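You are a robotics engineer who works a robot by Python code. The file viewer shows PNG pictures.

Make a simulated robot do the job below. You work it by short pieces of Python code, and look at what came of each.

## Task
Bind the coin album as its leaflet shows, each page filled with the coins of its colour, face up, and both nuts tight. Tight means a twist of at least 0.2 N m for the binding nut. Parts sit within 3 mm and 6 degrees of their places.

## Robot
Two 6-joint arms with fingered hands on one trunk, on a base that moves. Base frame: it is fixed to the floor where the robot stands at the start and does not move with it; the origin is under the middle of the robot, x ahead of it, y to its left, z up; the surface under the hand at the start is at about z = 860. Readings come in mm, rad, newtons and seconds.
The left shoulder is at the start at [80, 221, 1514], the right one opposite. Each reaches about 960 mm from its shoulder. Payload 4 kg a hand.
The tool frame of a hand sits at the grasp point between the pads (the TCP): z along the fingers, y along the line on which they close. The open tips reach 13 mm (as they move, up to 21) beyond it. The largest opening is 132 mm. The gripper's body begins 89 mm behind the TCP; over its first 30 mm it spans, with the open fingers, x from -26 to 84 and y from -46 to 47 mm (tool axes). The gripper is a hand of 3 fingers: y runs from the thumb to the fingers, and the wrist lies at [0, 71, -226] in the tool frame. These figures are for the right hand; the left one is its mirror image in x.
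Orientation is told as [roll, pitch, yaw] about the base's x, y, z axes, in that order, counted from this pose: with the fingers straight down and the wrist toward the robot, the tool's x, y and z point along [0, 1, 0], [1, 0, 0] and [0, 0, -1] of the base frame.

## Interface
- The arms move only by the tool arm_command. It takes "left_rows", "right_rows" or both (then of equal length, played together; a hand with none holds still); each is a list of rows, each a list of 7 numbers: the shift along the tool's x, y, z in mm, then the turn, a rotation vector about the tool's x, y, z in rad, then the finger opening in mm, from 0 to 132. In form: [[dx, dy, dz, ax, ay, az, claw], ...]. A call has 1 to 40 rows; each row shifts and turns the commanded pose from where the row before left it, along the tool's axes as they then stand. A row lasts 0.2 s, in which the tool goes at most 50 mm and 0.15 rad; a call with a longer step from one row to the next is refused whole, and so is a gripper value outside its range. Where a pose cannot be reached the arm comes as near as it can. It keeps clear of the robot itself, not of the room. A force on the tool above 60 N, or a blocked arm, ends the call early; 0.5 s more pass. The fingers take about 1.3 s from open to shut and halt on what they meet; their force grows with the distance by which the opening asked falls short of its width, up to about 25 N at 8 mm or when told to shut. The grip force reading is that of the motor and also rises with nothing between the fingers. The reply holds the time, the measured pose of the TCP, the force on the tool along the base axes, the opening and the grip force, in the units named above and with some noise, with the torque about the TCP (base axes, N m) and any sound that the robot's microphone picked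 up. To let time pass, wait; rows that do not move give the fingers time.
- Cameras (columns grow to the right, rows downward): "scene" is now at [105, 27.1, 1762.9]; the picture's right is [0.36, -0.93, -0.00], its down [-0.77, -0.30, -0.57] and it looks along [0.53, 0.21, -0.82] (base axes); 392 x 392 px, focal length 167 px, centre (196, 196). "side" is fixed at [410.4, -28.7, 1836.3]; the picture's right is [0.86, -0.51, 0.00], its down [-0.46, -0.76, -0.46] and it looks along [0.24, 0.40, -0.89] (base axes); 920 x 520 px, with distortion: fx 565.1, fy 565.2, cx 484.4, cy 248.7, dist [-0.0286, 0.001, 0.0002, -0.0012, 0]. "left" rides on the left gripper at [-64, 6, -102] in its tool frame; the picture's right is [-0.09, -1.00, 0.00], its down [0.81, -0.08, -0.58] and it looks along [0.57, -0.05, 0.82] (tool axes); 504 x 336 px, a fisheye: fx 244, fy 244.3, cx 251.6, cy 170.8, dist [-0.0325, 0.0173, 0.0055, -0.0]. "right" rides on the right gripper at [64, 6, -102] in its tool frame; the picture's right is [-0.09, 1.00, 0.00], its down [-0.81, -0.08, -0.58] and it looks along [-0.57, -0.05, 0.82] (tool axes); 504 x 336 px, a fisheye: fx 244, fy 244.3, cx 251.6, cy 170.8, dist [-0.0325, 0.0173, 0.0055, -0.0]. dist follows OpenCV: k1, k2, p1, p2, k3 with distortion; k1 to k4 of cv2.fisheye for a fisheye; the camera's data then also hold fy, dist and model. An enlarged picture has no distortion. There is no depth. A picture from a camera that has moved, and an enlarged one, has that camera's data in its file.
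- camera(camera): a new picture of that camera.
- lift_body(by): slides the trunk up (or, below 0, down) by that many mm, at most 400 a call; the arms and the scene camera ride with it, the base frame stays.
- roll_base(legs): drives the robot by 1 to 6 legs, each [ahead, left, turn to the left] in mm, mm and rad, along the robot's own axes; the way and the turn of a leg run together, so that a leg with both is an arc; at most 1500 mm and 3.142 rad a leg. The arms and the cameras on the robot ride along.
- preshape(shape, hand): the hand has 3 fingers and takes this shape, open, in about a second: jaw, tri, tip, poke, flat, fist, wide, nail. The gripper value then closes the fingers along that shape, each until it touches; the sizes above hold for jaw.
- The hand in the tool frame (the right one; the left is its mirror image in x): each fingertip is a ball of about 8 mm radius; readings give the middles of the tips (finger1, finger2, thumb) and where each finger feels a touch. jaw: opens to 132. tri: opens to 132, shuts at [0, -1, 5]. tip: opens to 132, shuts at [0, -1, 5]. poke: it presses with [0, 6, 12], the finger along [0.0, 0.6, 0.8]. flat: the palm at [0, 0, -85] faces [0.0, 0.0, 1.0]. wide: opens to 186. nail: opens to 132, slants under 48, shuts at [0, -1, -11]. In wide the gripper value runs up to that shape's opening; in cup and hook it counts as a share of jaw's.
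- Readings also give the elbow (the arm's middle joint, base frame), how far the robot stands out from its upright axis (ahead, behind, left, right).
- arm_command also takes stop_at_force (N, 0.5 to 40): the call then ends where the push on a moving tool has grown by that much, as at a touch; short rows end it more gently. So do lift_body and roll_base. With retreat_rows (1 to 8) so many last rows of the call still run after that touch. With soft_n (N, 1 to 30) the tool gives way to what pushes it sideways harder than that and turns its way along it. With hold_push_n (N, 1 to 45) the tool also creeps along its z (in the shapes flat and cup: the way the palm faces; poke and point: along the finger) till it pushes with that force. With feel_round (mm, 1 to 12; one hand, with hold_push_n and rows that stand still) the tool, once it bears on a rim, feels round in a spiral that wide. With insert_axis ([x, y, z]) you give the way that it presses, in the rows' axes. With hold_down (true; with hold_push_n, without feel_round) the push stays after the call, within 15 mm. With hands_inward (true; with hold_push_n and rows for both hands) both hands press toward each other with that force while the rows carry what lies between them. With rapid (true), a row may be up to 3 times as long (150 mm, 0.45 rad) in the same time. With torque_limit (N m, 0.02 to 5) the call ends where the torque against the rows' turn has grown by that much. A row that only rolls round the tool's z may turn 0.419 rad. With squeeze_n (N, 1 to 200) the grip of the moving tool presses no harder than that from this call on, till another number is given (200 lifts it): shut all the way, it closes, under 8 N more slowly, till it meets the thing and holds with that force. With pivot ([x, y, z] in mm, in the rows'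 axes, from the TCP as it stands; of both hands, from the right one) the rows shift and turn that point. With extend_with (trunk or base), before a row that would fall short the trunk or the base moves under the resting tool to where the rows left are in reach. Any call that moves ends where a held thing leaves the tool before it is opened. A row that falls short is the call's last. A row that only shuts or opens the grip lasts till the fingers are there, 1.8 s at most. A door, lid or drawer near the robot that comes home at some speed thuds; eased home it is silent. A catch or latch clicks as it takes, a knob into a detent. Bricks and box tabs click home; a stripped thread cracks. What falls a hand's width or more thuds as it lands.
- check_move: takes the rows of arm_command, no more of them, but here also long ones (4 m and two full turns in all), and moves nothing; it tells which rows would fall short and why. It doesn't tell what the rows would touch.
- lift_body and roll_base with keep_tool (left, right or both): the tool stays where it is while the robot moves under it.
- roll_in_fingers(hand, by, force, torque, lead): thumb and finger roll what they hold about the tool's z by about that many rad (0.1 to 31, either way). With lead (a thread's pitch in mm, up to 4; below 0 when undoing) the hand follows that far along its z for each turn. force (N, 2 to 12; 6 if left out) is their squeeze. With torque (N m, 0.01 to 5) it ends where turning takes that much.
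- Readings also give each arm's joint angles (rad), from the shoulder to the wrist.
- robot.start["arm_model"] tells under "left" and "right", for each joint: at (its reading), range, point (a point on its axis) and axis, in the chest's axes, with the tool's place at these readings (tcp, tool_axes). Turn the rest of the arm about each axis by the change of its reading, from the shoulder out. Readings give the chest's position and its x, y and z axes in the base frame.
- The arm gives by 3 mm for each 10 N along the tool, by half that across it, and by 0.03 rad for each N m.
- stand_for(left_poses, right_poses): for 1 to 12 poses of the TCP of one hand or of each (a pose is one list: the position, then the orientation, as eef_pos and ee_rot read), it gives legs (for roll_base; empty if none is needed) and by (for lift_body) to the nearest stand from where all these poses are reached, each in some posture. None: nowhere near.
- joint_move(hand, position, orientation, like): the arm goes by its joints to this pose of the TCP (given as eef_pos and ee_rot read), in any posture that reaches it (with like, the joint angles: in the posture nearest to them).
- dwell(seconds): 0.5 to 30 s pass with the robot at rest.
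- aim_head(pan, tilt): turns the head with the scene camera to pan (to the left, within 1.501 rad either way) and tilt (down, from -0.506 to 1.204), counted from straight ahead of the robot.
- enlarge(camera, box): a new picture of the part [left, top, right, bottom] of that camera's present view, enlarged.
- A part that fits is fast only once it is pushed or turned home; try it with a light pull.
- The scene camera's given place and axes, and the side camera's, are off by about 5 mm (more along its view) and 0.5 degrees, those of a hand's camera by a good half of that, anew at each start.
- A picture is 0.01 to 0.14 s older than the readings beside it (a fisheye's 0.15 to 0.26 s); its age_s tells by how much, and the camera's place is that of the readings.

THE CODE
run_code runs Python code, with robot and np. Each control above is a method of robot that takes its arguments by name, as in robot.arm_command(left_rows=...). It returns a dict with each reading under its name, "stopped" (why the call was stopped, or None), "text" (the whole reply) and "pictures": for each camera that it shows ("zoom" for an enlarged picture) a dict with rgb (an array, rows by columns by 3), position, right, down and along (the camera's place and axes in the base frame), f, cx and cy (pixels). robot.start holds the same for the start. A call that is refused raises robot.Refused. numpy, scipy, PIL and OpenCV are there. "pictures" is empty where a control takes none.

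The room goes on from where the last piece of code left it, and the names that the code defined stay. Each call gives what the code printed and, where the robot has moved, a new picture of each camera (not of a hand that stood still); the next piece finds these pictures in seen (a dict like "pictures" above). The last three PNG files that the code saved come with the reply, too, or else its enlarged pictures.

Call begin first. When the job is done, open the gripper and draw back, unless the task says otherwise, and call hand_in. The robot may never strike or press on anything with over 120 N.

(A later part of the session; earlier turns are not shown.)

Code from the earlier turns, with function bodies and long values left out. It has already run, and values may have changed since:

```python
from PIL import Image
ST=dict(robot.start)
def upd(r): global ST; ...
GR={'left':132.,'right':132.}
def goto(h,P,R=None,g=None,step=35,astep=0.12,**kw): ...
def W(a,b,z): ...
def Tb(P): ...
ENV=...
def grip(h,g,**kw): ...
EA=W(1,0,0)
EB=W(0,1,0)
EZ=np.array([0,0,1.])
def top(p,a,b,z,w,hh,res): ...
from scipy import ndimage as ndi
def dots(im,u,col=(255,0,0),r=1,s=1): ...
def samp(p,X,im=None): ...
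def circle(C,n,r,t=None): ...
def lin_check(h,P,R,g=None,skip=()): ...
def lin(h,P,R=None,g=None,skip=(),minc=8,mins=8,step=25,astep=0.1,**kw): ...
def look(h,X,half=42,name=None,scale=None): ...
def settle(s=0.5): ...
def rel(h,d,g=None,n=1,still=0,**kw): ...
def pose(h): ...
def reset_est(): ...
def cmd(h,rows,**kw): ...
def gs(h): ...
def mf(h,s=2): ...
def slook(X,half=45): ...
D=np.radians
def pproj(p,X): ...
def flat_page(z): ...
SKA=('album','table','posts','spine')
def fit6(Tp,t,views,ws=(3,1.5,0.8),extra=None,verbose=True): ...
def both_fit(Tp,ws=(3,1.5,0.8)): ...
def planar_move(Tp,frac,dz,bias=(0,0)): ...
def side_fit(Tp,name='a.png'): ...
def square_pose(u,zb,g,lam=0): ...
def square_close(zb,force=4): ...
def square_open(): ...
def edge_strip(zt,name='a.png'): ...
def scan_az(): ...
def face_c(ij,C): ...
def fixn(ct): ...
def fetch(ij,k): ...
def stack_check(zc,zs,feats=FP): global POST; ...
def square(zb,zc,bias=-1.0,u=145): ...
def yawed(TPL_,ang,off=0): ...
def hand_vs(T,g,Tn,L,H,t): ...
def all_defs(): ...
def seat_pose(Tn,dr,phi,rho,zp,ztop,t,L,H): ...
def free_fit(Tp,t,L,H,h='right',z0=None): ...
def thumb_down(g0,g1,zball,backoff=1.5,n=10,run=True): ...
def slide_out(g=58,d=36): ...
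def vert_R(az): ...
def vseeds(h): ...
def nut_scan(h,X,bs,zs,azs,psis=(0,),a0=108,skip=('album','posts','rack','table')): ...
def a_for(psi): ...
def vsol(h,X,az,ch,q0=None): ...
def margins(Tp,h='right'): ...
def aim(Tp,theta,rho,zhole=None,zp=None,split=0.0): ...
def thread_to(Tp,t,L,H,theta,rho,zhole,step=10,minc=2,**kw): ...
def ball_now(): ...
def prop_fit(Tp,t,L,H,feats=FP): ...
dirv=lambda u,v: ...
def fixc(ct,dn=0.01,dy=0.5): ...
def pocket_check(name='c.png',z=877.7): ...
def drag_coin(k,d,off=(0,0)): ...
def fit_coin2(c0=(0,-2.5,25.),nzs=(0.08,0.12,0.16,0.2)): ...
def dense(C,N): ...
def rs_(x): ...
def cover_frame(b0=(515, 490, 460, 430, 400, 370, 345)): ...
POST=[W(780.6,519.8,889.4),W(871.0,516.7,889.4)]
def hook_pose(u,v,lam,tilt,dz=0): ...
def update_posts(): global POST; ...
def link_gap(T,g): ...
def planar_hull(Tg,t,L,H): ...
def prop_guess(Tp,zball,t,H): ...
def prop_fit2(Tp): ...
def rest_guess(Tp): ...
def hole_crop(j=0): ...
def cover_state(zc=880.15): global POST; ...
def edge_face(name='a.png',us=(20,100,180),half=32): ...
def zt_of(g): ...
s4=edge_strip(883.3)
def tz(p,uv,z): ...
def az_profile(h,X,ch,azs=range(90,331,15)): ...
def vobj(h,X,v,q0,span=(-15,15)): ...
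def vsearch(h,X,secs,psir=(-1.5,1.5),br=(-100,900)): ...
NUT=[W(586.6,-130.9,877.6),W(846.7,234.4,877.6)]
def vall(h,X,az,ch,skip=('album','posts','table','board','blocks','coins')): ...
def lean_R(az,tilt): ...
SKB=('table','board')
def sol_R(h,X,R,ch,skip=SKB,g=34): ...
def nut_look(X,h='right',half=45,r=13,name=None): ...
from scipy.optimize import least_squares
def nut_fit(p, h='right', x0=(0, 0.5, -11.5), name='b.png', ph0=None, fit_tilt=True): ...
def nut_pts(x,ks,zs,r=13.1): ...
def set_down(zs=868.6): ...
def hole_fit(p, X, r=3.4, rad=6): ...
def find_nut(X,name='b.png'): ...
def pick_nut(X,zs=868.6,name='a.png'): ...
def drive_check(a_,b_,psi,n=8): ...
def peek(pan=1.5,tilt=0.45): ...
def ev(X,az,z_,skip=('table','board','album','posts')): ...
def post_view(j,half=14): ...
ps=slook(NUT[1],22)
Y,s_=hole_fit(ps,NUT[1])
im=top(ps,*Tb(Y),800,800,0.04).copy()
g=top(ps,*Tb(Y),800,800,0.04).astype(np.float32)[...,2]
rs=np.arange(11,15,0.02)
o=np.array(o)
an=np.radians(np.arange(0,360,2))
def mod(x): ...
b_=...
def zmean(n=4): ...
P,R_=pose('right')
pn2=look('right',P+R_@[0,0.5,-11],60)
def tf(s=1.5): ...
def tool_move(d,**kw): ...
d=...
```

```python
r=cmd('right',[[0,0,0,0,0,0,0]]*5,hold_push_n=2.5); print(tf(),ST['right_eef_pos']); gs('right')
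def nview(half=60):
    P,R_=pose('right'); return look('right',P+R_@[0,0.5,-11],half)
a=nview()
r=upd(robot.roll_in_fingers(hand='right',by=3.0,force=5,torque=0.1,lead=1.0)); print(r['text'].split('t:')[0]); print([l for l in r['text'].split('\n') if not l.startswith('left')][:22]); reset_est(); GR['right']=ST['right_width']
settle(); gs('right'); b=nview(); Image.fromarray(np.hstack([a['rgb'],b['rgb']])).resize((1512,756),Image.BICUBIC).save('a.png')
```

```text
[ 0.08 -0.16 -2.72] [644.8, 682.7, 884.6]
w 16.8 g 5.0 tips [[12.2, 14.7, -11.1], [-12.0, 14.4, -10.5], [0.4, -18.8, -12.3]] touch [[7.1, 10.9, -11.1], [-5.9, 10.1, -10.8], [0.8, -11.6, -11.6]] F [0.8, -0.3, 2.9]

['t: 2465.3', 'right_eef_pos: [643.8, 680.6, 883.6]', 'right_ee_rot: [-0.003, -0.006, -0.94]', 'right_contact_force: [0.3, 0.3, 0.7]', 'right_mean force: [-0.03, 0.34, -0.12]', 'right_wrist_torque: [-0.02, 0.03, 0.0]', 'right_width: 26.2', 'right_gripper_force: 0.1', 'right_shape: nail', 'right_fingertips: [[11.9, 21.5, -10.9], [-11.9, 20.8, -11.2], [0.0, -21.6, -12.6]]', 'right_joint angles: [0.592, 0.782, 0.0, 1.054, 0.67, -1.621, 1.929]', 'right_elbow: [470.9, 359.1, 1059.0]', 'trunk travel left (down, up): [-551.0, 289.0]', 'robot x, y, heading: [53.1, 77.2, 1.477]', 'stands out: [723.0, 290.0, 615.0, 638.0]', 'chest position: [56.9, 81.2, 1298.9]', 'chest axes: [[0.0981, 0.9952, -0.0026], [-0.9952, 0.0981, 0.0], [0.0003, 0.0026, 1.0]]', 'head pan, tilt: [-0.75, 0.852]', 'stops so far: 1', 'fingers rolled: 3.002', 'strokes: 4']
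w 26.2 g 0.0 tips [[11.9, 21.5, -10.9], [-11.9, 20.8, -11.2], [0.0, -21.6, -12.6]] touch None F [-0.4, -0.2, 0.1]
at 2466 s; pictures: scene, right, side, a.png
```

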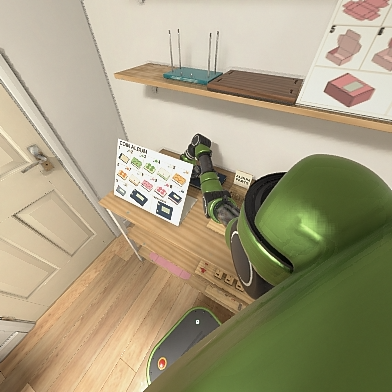

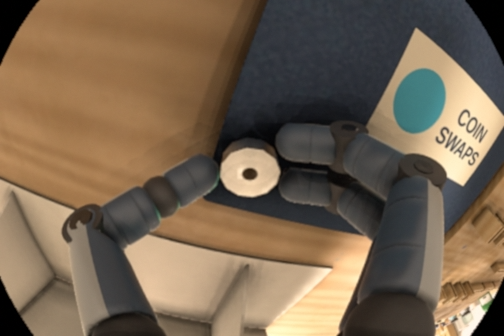

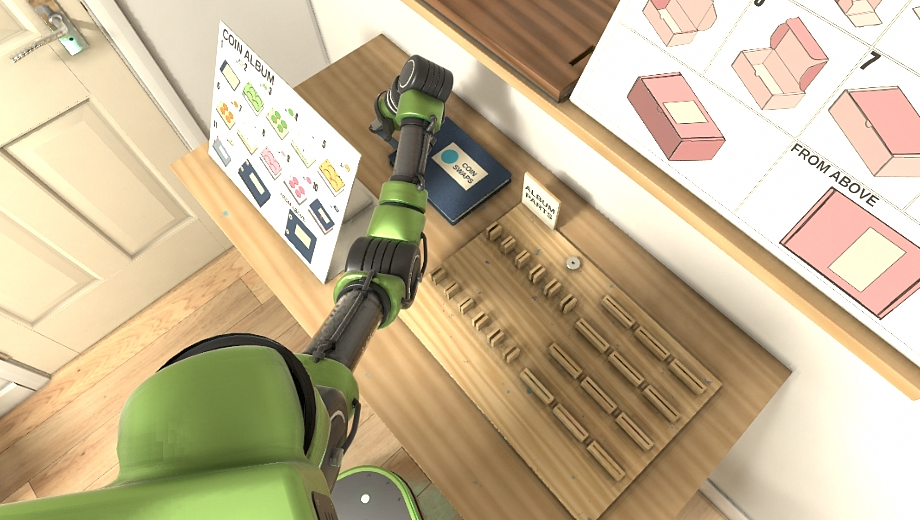

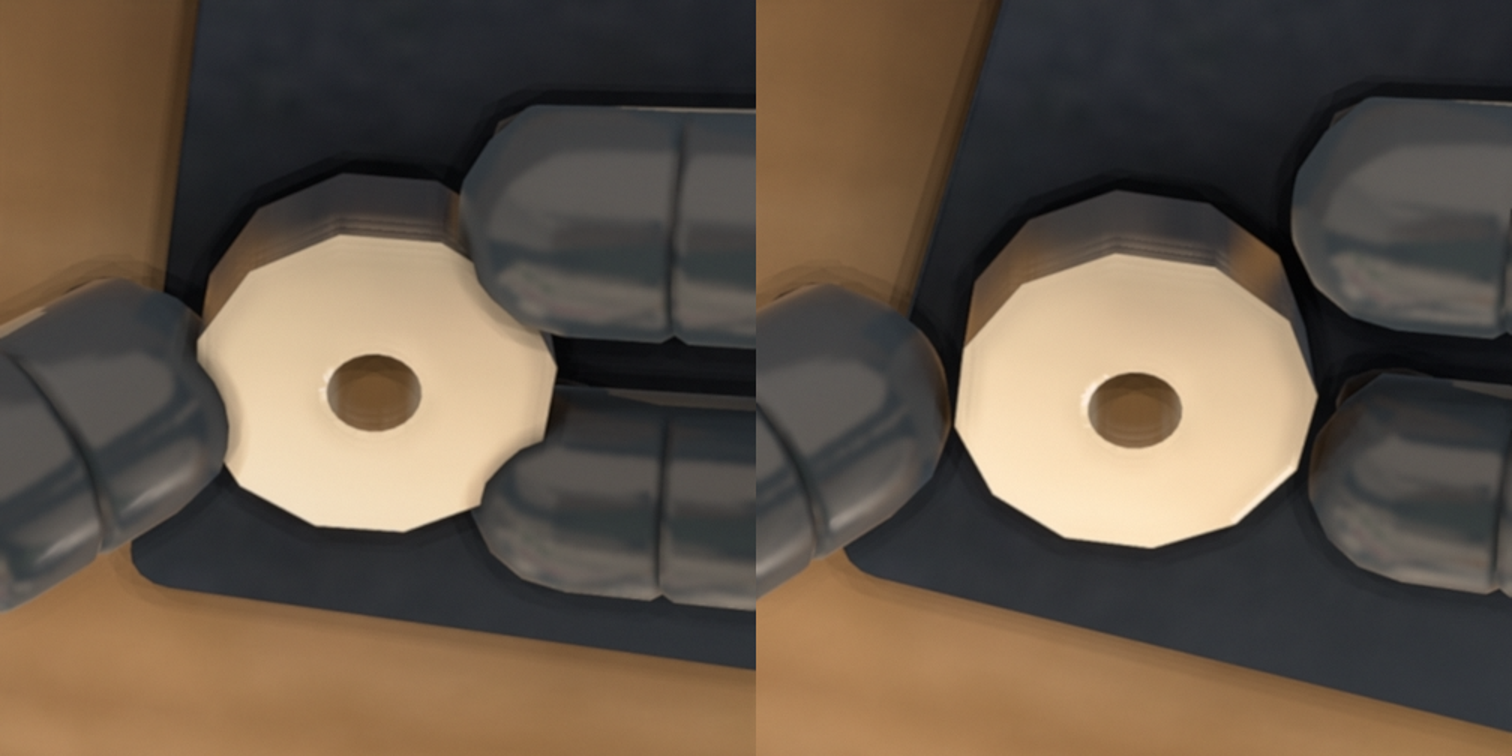

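```python
def az_now():
    y=Tb(pose('right')[1][:,1]); return round(float(np.degrees(np.arctan2(y[1],y[0]))%360),1)
print(az_now(),Tb(pose('right')[0]))
s5=edge_strip(883.3); Image.fromarray(np.vstack([s4,s5])).save('c.png')
print(r['text'][-600:])
```

```text
293.1 [780.975 517.468 883.6  ]
: [-0.02, 0.03, 0.0]
right_width: 26.2
right_gripper_force: 0.1
right_shape: nail
right_fingertips: [[11.9, 21.5, -10.9], [-11.9, 20.8, -11.2], [0.0, -21.6, -12.6]]
right_joint angles: [0.592, 0.782, 0.0, 1.054, 0.67, -1.621, 1.929]
right_elbow: [470.9, 359.1, 1059.0]
trunk travel left (down, up): [-551.0, 289.0]
robot x, y, heading: [53.1, 77.2, 1.477]
stands out: [723.0, 290.0, 615.0, 638.0]
chest position: [56.9, 81.2, 1298.9]
chest axes: [[0.0981, 0.9952, -0.0026], [-0.9952, 0.0981, 0.0], [0.0003, 0.0026, 1.0]]
head pan, tilt: [-0.75, 0.852]
stops so far: 1
fingers rolled: 3.002
strokes: 4
at 2466 s; pictures: c.png
```

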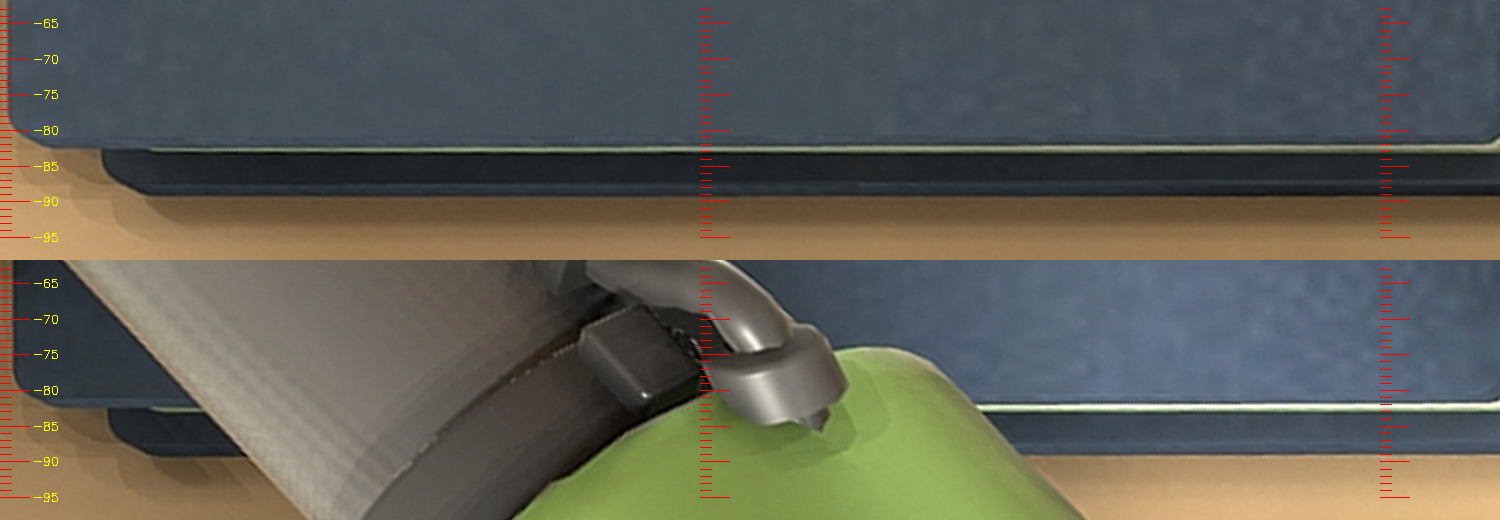

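```python
NC=np.array([0.2,0.4,0])   # nut axis in the tool frame
def axis_from_view(ztop):
    P,R_=pose('right'); X=P+R_@NC; X[2]=ztop; p=look('right',X,50); Y,s=hole_fit(p,X,rad=4); return Y,p
def tq(): return (pose('right')[1].T@np.array(ST['right_wrist_torque'])).round(2)
def to_az(XA,az,z,g=30,astep=0.1):
    R=vert_R(az); P=XA-R@NC; P[2]=z
    c=lin_check('right',P,R,g,SKA)
    if c[0][0]<12 or c[2]<0.05: raise Exception(c)
    r=goto('right',P,R,g,step=5,astep=astep)
    if r['stopped'] or 'out of reach' in r['text']: raise Exception(r['text'])
def stroke(XA,az0,az1,z,force=6,lim=0.08,da=0.07,show=True):
    to_az(XA,az0,z); cmd('right',[[0,0,0,0,0,0,0]]*2,squeeze_n=force)
    an=D(az0-az1); n=int(np.ceil(an/da))
    r=cmd('right',[[0,0,0,0,0,an/n,0]]*n,torque_limit=lim,pivot=[*map(float,NC)])
    st=r['stopped']; F=tf(0.5); T=tq(); w=ST['right_width']; tc=ST.get('right_touch')
    if show: print('az',az_now(),'F',F,'T',T,'w',w,'z',ST['right_eef_pos'][2],[None if t is None else t[2] for t in (tc or [])],[l for l in r['text'].split('\n') if 'sound' in l or 'heard' in l])
    cmd('right',[[0,0,0,0,0,0,30]]*2)
    return st
for az in(310,262): print(az,lin_check('right',pose('right')[0],vert_R(az),30,SKA))
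grip('right',30); settle()
XA,p=axis_from_view(895.5); print(Tb(XA))
for i in range(2):
    if stroke(XA,308,262,883.6): break
settle(); Y,p=axis_from_view(895.5); print(Tb(Y)); Image.fromarray(nview()['rgb']).resize((1008,1008),Image.BICUBIC).save('a.png')
```

```text
310 ((37.1, 'leaflet'), 419.5, 0.27)
262 ((34.9, 'leaflet'), 412.8, 0.43)
[779.215 516.579 895.5  ]
az 262.1 F [ 0.5  -1.97 -0.04] T [-0.01 -0.03 -0.07] w 16.7 z 883.5 [-10.4, -11.5, -12.0] []
az 262.1 F [-0.55 -1.64 -0.07] T [-0.03 -0.01 -0.04] w 18.0 z 882.8 [-11.5, -11.0, -11.9] []
[779.503 517.117 895.5  ]
at 2484 s; pictures: scene, right, side, a.png
```

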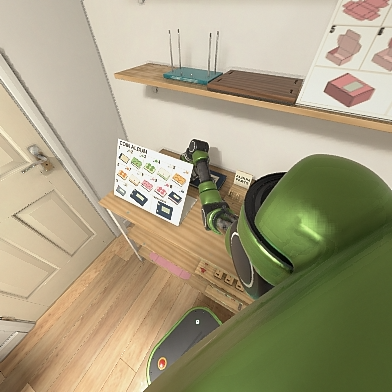

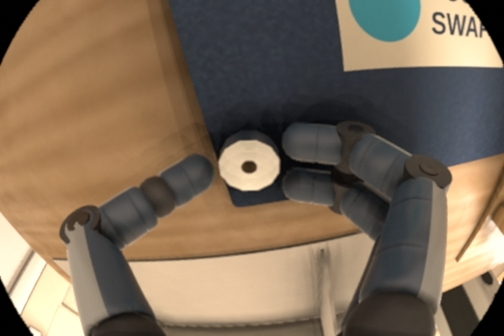

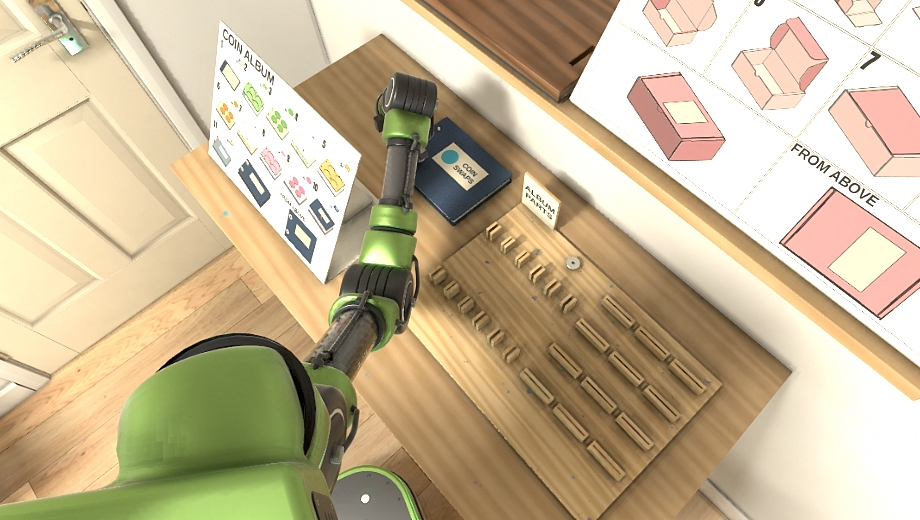

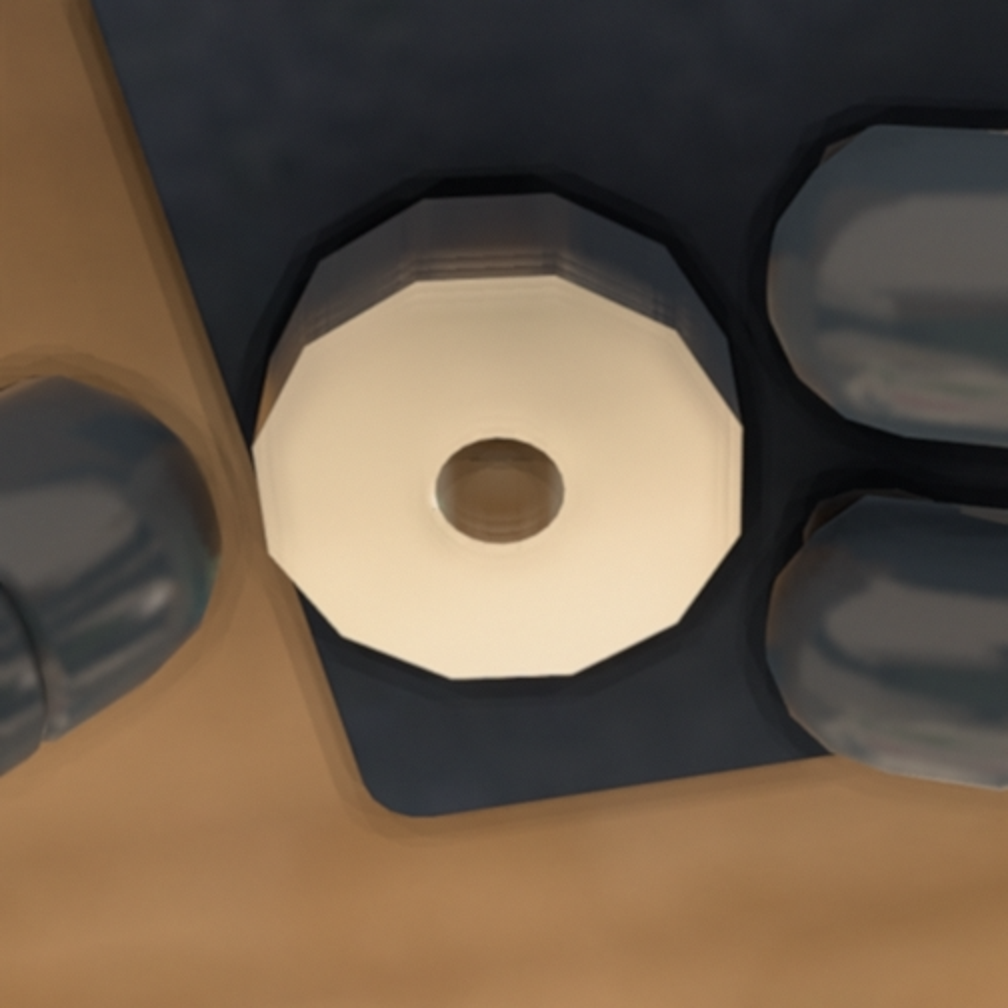

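```python
def nut_height(j,zg=894.):
    # height of the nut's top over the cover, from the parallax of its bore against the cover's long edge
    P,R_=pose('right'); X=P+R_@NC; X[2]=zg; p=look('right',X+(-EA*8 if j==0 else EA*10),85); Y,s=hole_fit(p,X,rad=4)
    Tf=flat_page(883.3); u_,v_=Tf[1][:,0],Tf[1][:,1]; sg=-1 if j==0 else 1; Y0=np.array([*Y[:2],883.3]); ds=np.arange(30,43,0.05); o=[]; us=np.arange(-6,10.1,2)
    for u in us:
        g=np.log(samp(p,np.array([[Y0+u_*(u+du)+v_*sg*d for d in ds] for du in(-0.5,0,0.5)]))[...,0]+8).mean(0); o.append(ds[np.nanargmax(ndi.gaussian_filter1d(g,4,order=1)[8:-8])+8])
    d=np.median(o); w=Y-np.array(p['position']); k=(w@v_*sg)/w[2]
    return round(float(zg+(d-36.35)/k-883.3),2),Y,p
NC=np.array([0.2,1.0,0])
print(nut_height(0)[0]); XA=W(779.7,517.3,895)
for i in range(6):
    if stroke(XA,308,262,883.6): break
settle(); h_,Y,p=nut_height(0); print(h_,Tb(Y)); Image.fromarray(p['rgb']).resize((1008,1008),Image.BICUBIC).save('a.png')
s5=edge_strip(883.3); Image.fromarray(np.vstack([s4,s5])).save('c.png')
```

```text
15.9
az 262.0 F [-0.6   0.48  0.08] T [0.02 0.04 0.  ] w 19.0 z 884.3 [-10.5, -11.2, -13.1] []
az 262.0 F [ 0.16 -0.38  0.65] T [ 0.01 -0.01 -0.02] w 18.6 z 884.0 [-10.9, -11.6, -11.9] []
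az 262.3 F [ 1.86 -0.41 -0.05] T [-0.01 -0.02 -0.  ] w 18.2 z 882.8 [-11.7, -11.0, -12.9] []
az 262.0 F [-0.08  0.63  0.03] T [-0.01 -0.02  0.01] w 16.7 z 883.4 [-11.1, -11.1, -11.9] []
az 262.0 F [ 0.53  2.81 -0.06] T [-0.04 -0.01 -0.04] w 15.9 z 883.9 [-10.8, -11.0, -12.1] []
az 262.0 F [ 1.89  0.71 -0.15] T [-0.02 -0.05 -0.06] w 16.2 z 884.4 [-11.2, -10.7, -12.0] []
15.28 [776.036 515.968 894.   ]
at 2536 s; pictures: scene, side, a.png, c.png
```

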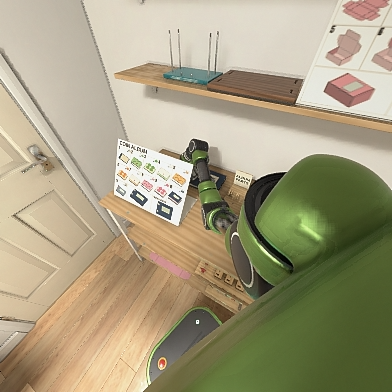

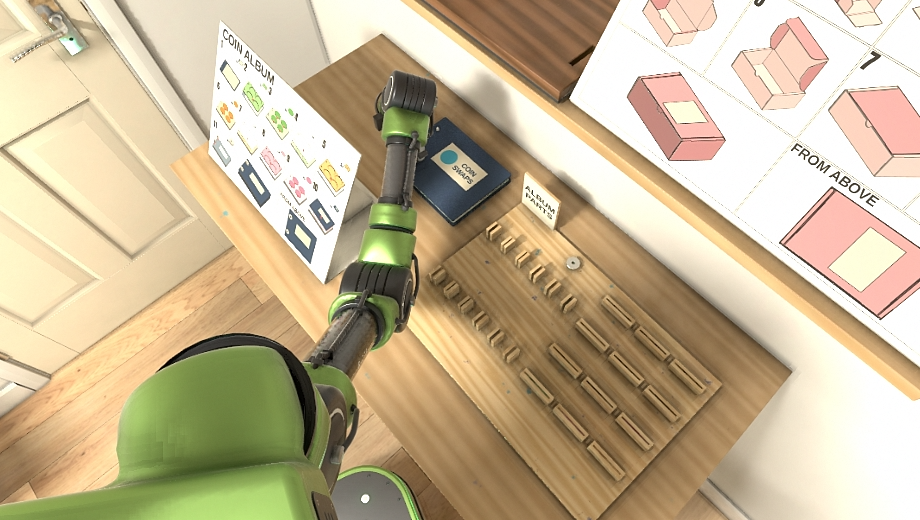

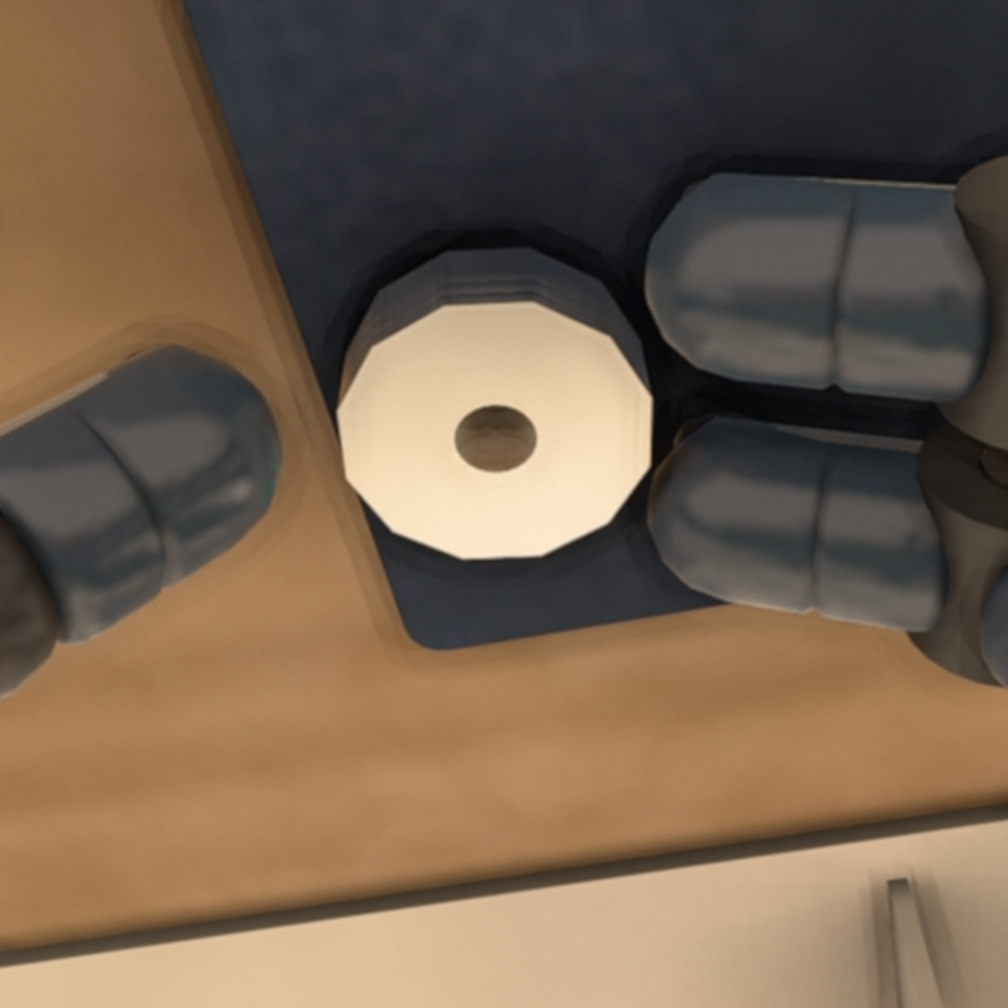

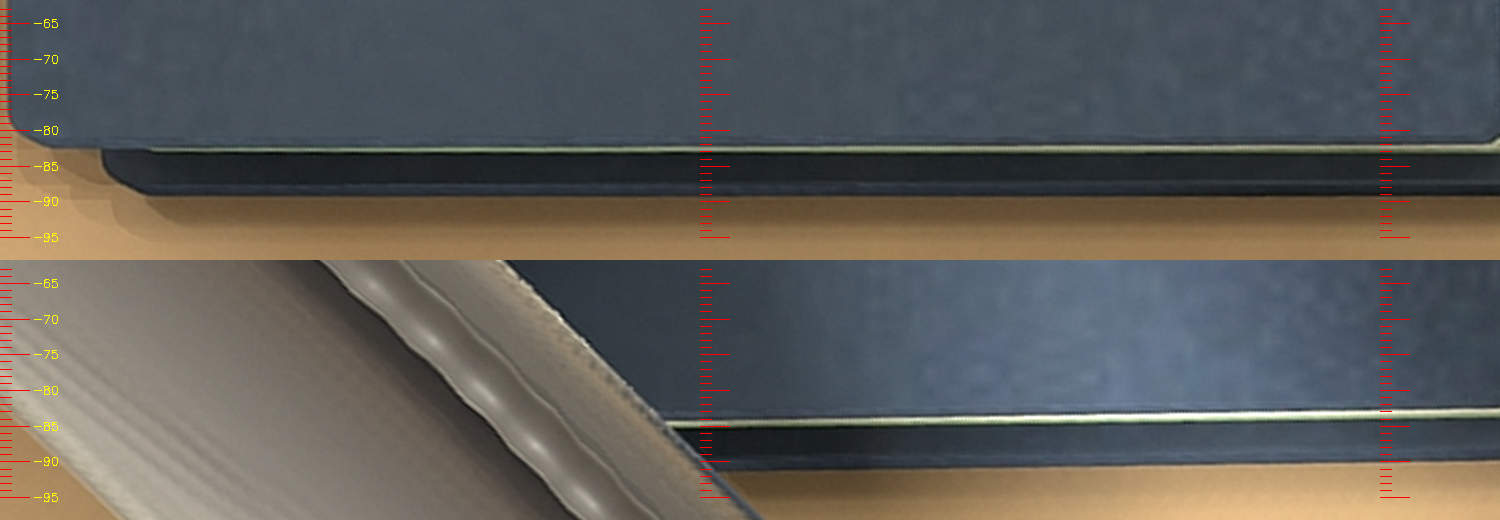

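```python
XA=W(779.2,517.0,895)
for i in range(10):
    if stroke(XA,308,262,883.4): break
settle(); h_,Y,p=nut_height(0); print(h_,Tb(Y)); Image.fromarray(p['rgb']).resize((1008,1008),Image.BICUBIC).save('a.png')
s5=edge_strip(883.3); Image.fromarray(np.vstack([s4,s5])).save('c.png')
```

```text
az 262.0 F [ 2.57  0.92 -0.44] T [ 0.01  0.01 -0.04] w 16.9 z 882.5 [-11.4, -11.3, -12.3] []
az 262.2 F [1.8  0.91 0.  ] T [ 0.   -0.03 -0.05] w 16.8 z 883.5 [-10.9, -10.9, -12.0] []
az 262.0 F [-0.01  1.56  0.2 ] T [-0.01 -0.02 -0.01] w 16.4 z 883.9 [-10.8, -11.0, -12.3] []
az 262.1 F [0.39 1.22 0.06] T [ 0.02  0.01 -0.04] w 16.2 z 883.7 [-10.3, -11.2, -12.1] []
az 262.3 F [-0.17 -2.   -0.  ] T [-0.02  0.02 -0.04] w 17.9 z 883.0 [-11.1, -11.2, -11.6] []
az 262.0 F [ 1.95  0.28 -0.1 ] T [-0.01  0.01 -0.04] w 15.9 z 883.8 [-9.6, -7.2, -11.1] []
az 262.0 F [ 0.5  -0.76 -0.21] T [-0.03 -0.02  0.01] w 17.1 z 882.5 [-11.0, -11.2, -11.9] []
az 262.3 F [ 0.6   0.42 -0.  ] T [ 0.04 -0.02 -0.02] w 16.7 z 884.0 [-10.2, -6.1, -11.5] []
az 262.3 F [ 1.08 -0.88 -0.11] T [ 0.01 -0.01 -0.04] w 18.1 z 884.9 [-11.3, -10.2, -11.9] []
az 262.1 F [1.85 0.23 0.09] T [ 0.01 -0.01 -0.04] w 16.6 z 882.3 [-10.8, -11.3, -11.5] []
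13.76 [777.607 516.003 894.   ]
at 2622 s; pictures: scene, side, a.png, c.png
```

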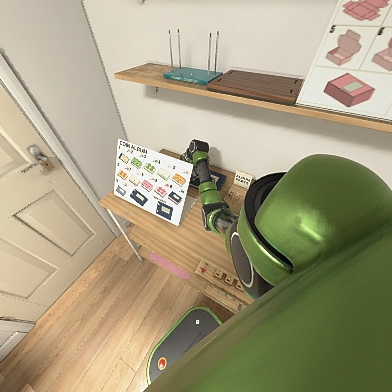

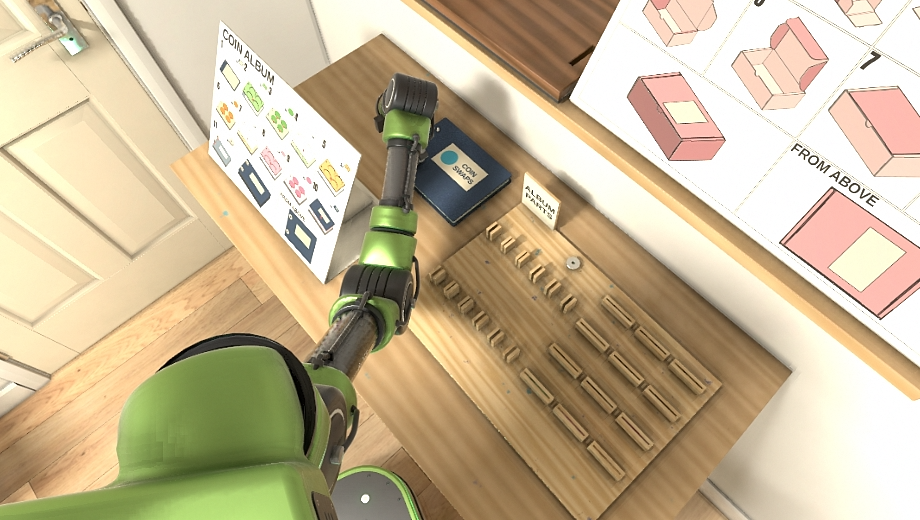

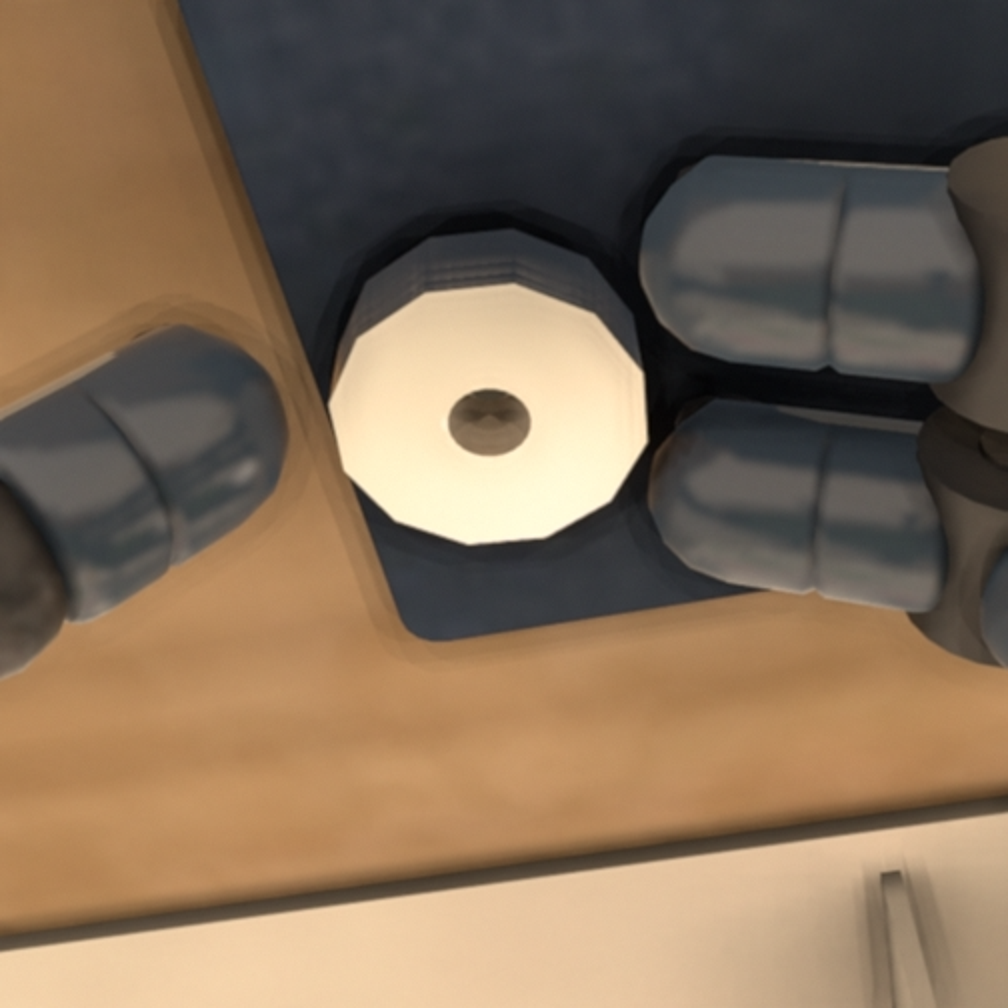

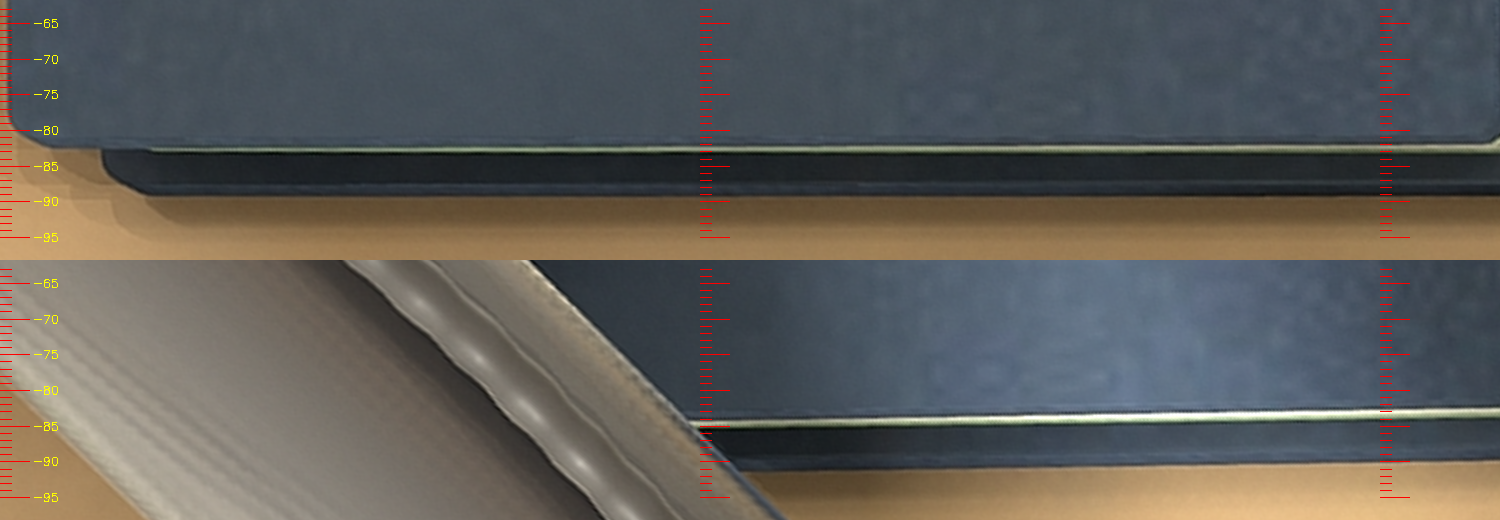

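```python
XA=W(779.4,516.8,895)
for i in range(10):
    if stroke(XA,308,262,883.0): break
settle(); h_,Y,p=nut_height(0); print(h_,Tb(Y)); Image.fromarray(p['rgb']).resize((1008,1008),Image.BICUBIC).save('a.png')
```

```text
az 261.7 F [ 2.17  1.12 -0.19] T [ 0.01 -0.06 -0.06] w 15.8 z 883.1 [-11.9, -11.2, -12.4] []
az 262.0 F [ 0.16 -0.37 -0.33] T [ 0.   -0.03 -0.02] w 15.4 z 883.1 [-9.6, -9.3, -11.9] []
az 262.3 F [ 2.15  1.9  -0.31] T [ 0.01 -0.03 -0.  ] w 17.2 z 882.0 [-11.0, -10.5, -13.3] []
az 261.7 F [ 0.96 -0.78 -0.34] T [ 0.   -0.01 -0.04] w 18.2 z 884.0 [-7.1, -7.1, -11.5] []
az 262.6 F [ 1.99  1.13 -0.1 ] T [ 0.03  0.02 -0.05] w 15.4 z 882.9 [-10.2, -10.0, -12.3] []
az 262.0 F [ 0.99  1.74 -0.13] T [ 0.01 -0.02 -0.03] w 17.4 z 883.4 [-7.7, -11.2, -12.2] []
az 261.9 F [-0.96 -1.27  0.09] T [-0.04  0.02 -0.04] w 16.0 z 883.7 [-8.4, None, -12.0] []
az 262.3 F [-0.11 -2.18 -0.03] T [-0.06  0.   -0.01] w 10.1 z 882.5 [-11.9, None, -12.5] []
az 262.1 F [ 0.25 -1.71  0.08] T [-0.02 -0.02 -0.01] w 16.1 z 883.2 [-11.3, -9.0, -11.6] []
az 262.3 F [-0.99 -3.32 -1.6 ] T [-0.    0.02 -0.07] w 16.1 z 883.3 [-8.3, None, -10.8] []
12.28 [783.833 516.449 894.   ]
at 2708 s; pictures: scene, side, a.png
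```

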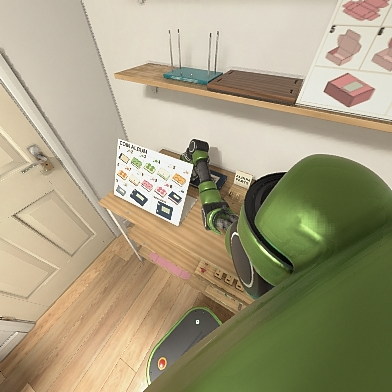

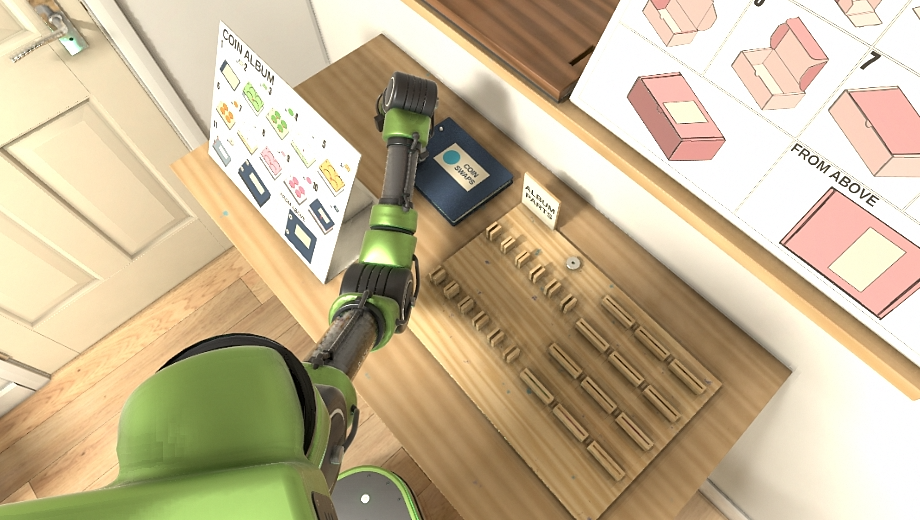

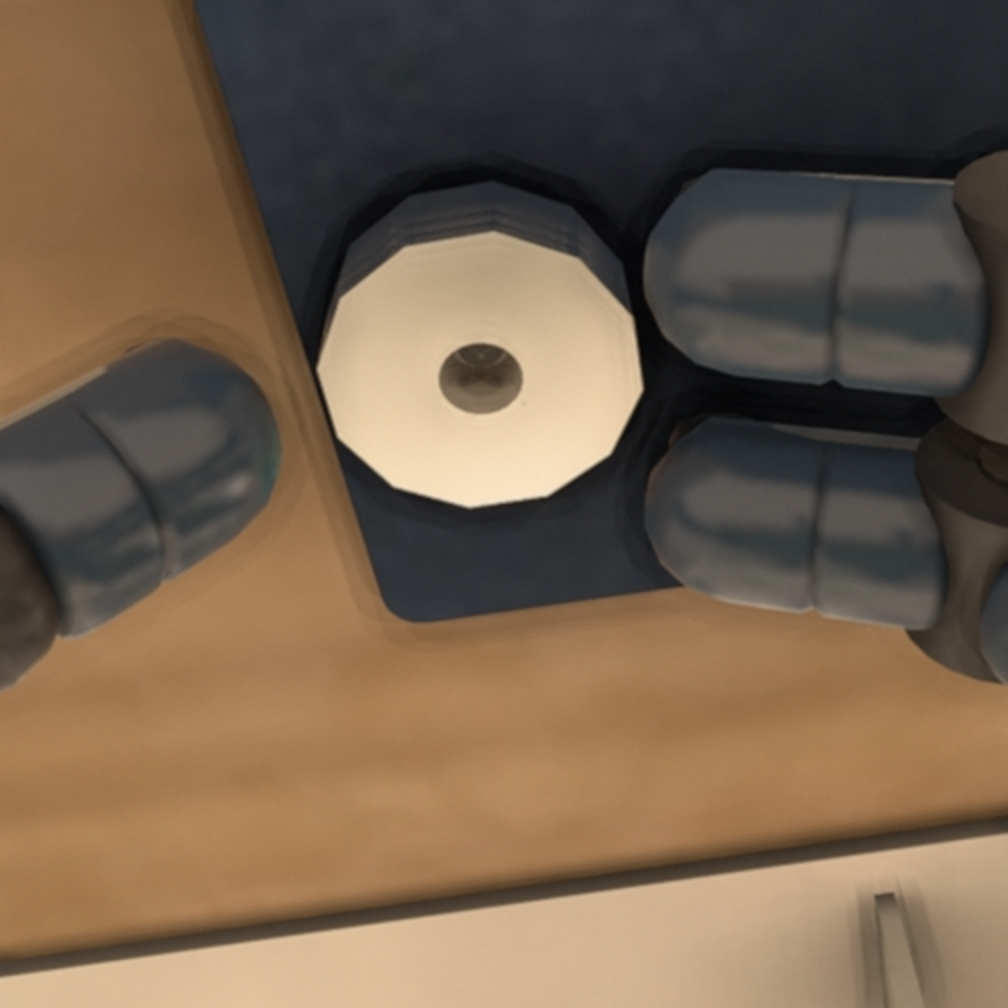

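```python
P,R=pose('right'); print(lin('right',P+[0,0,40],None,30,skip=SKA,step=10))
print(lin('right',W(790,290,935),vert_R(255),30,skip=SKB,step=20)); settle()
ps=slook(POST[0],16); Image.fromarray(ps['rgb']).save('a.png')
s5=edge_strip(883.3); Image.fromarray(np.vstack([s4,s5])).save('c.png')
```

```text
((25.8, 'leaflet'), 413.1, 0.53)
((20.5, 'posts'), 414.1, 0.24)
at 2713 s; pictures: scene, right, side, a.png, c.png
```

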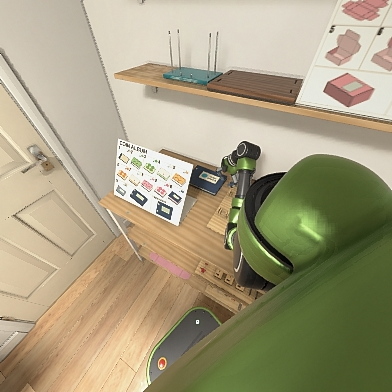

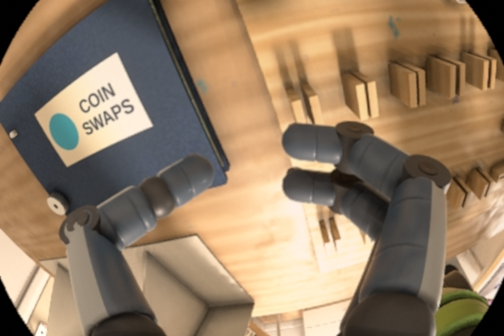

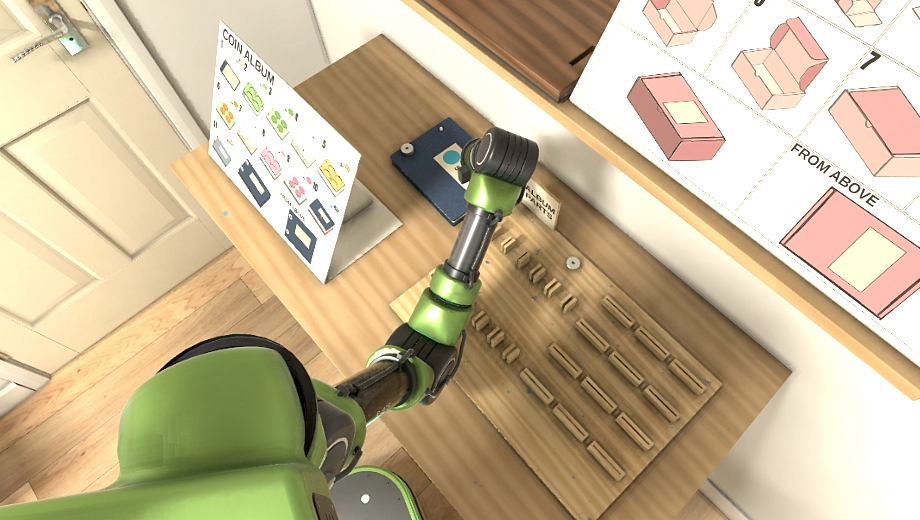

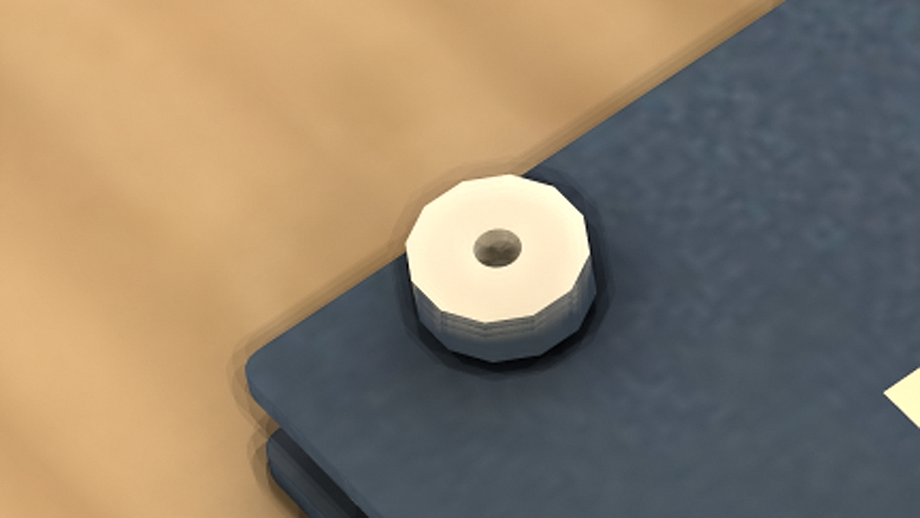

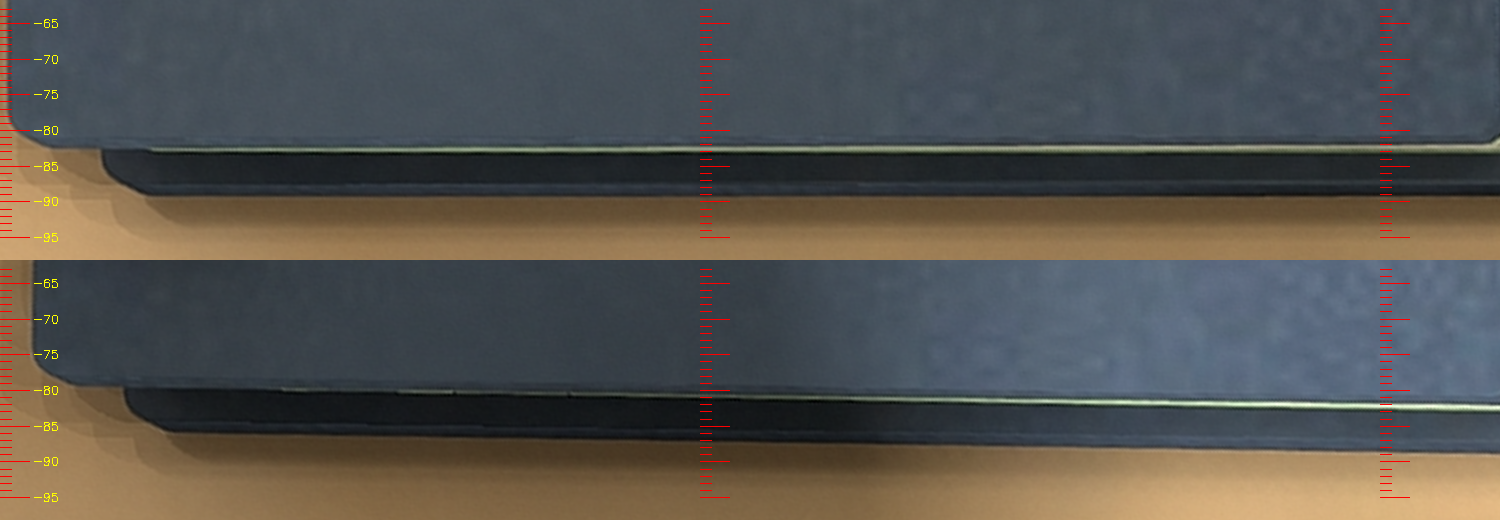

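```python
POST=[POST[0]+EA*3-EB*3,POST[1]+EA*3-EB*4.5]
update_posts(); update_posts()
def side_nut_z(j):
    ps=slook(POST[j],16); Y,s=hole_fit(ps,np.array([*POST[j][:2],893.]),rad=5); w=Y-np.array(ps['position']); w/=w[2]
    dz=((POST[j]-Y)[:2]@w[:2])/(w[:2]@w[:2]); print('nut top z %.2f'%(893+dz),'off line %.2f'%np.linalg.norm((Y+w*dz-POST[j])[:2])); return 893+dz
side_nut_z(0)
pf=slook(POST[1],12); im=pf['rgb'].copy(); dots(im,pproj(pf,circle(POST[1],EZ,2.1)[::3]),(0,0,255)); dots(im,pproj(pf,circle(POST[1]-[0,0,6.1],EZ,3.0)[::3])); Image.fromarray(im).save('b.png')
```

```text
edge at u=12: -81.30 slope 0.0000 0.01
[[784.8, 516.3, 889.4], [874.9, 511.8, 889.4]] yaw -2.82
edge at u=12: -81.37 slope 0.0001 0.02
edge at u=12: -81.37 slope 0.0001 0.02
[[784.8, 516.2, 889.4], [874.9, 511.8, 889.4]] yaw -2.82
edge at u=12: -81.37 slope -0.0002 0.02
nut top z 894.54 off line 0.08
at 2713 s; pictures: b.png
```

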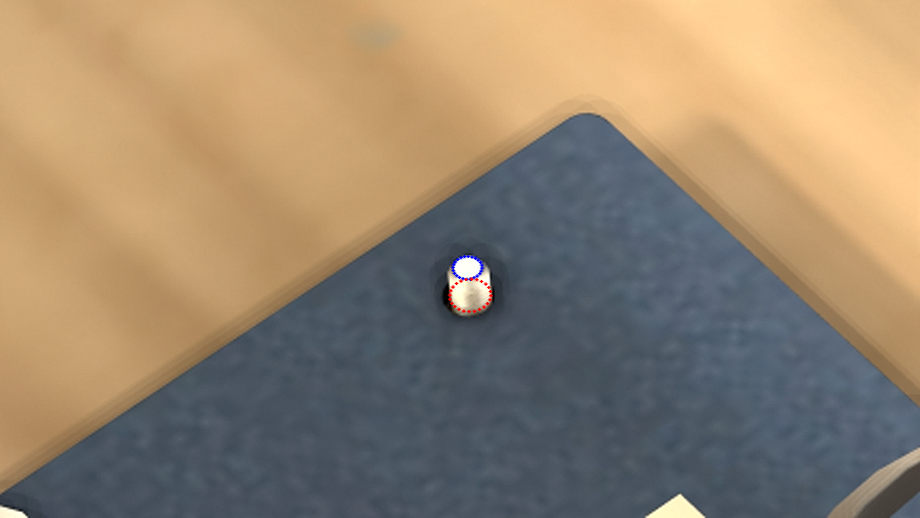

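```python
ENV['posts']=([770,497,860],[890,532,896]); ZN=894.5
R=vert_R(285); print(lin('right',np.array([*POST[0][:2],925.]),R,30,skip=SKB,step=20))
print(lin('right',np.array([*POST[0][:2],900.])-R@NC,R,32,skip=SKA,step=10)); settle()
XA,p=axis_from_view(ZN); print(Tb(XA))
to_az(XA,285,886,g=32); settle(); XA,p=axis_from_view(ZN); print(Tb(XA)); to_az(XA,285,885,g=32)
rel('right',[0,0,-7],n=14,stop_at_force=1.5); settle(); print(Tb(zmean()),tf()); gs('right')
Image.fromarray(nview()['rgb']).resize((1008,1008),Image.BICUBIC).save('a.png')
```

```text
((15.9, 'posts'), 416.2, 0.24)
((35.2, 'leaflet'), 418.4, 0.41)
[784.962 514.067 894.5  ]
[784.499 513.553 894.5  ]
[783.712 514.113 880.   ] [-0.07  0.53 -2.52]
w 32.4 g 0.1 tips [[11.7, 23.8, -11.0], [-12.0, 23.8, -11.1], [0.1, -25.0, -12.3]] touch [[12.7, 20.4, -2.9], None, None] F [-0.1, -1.9, 3.7]
at 2727 s; pictures: scene, right, side, a.png
```

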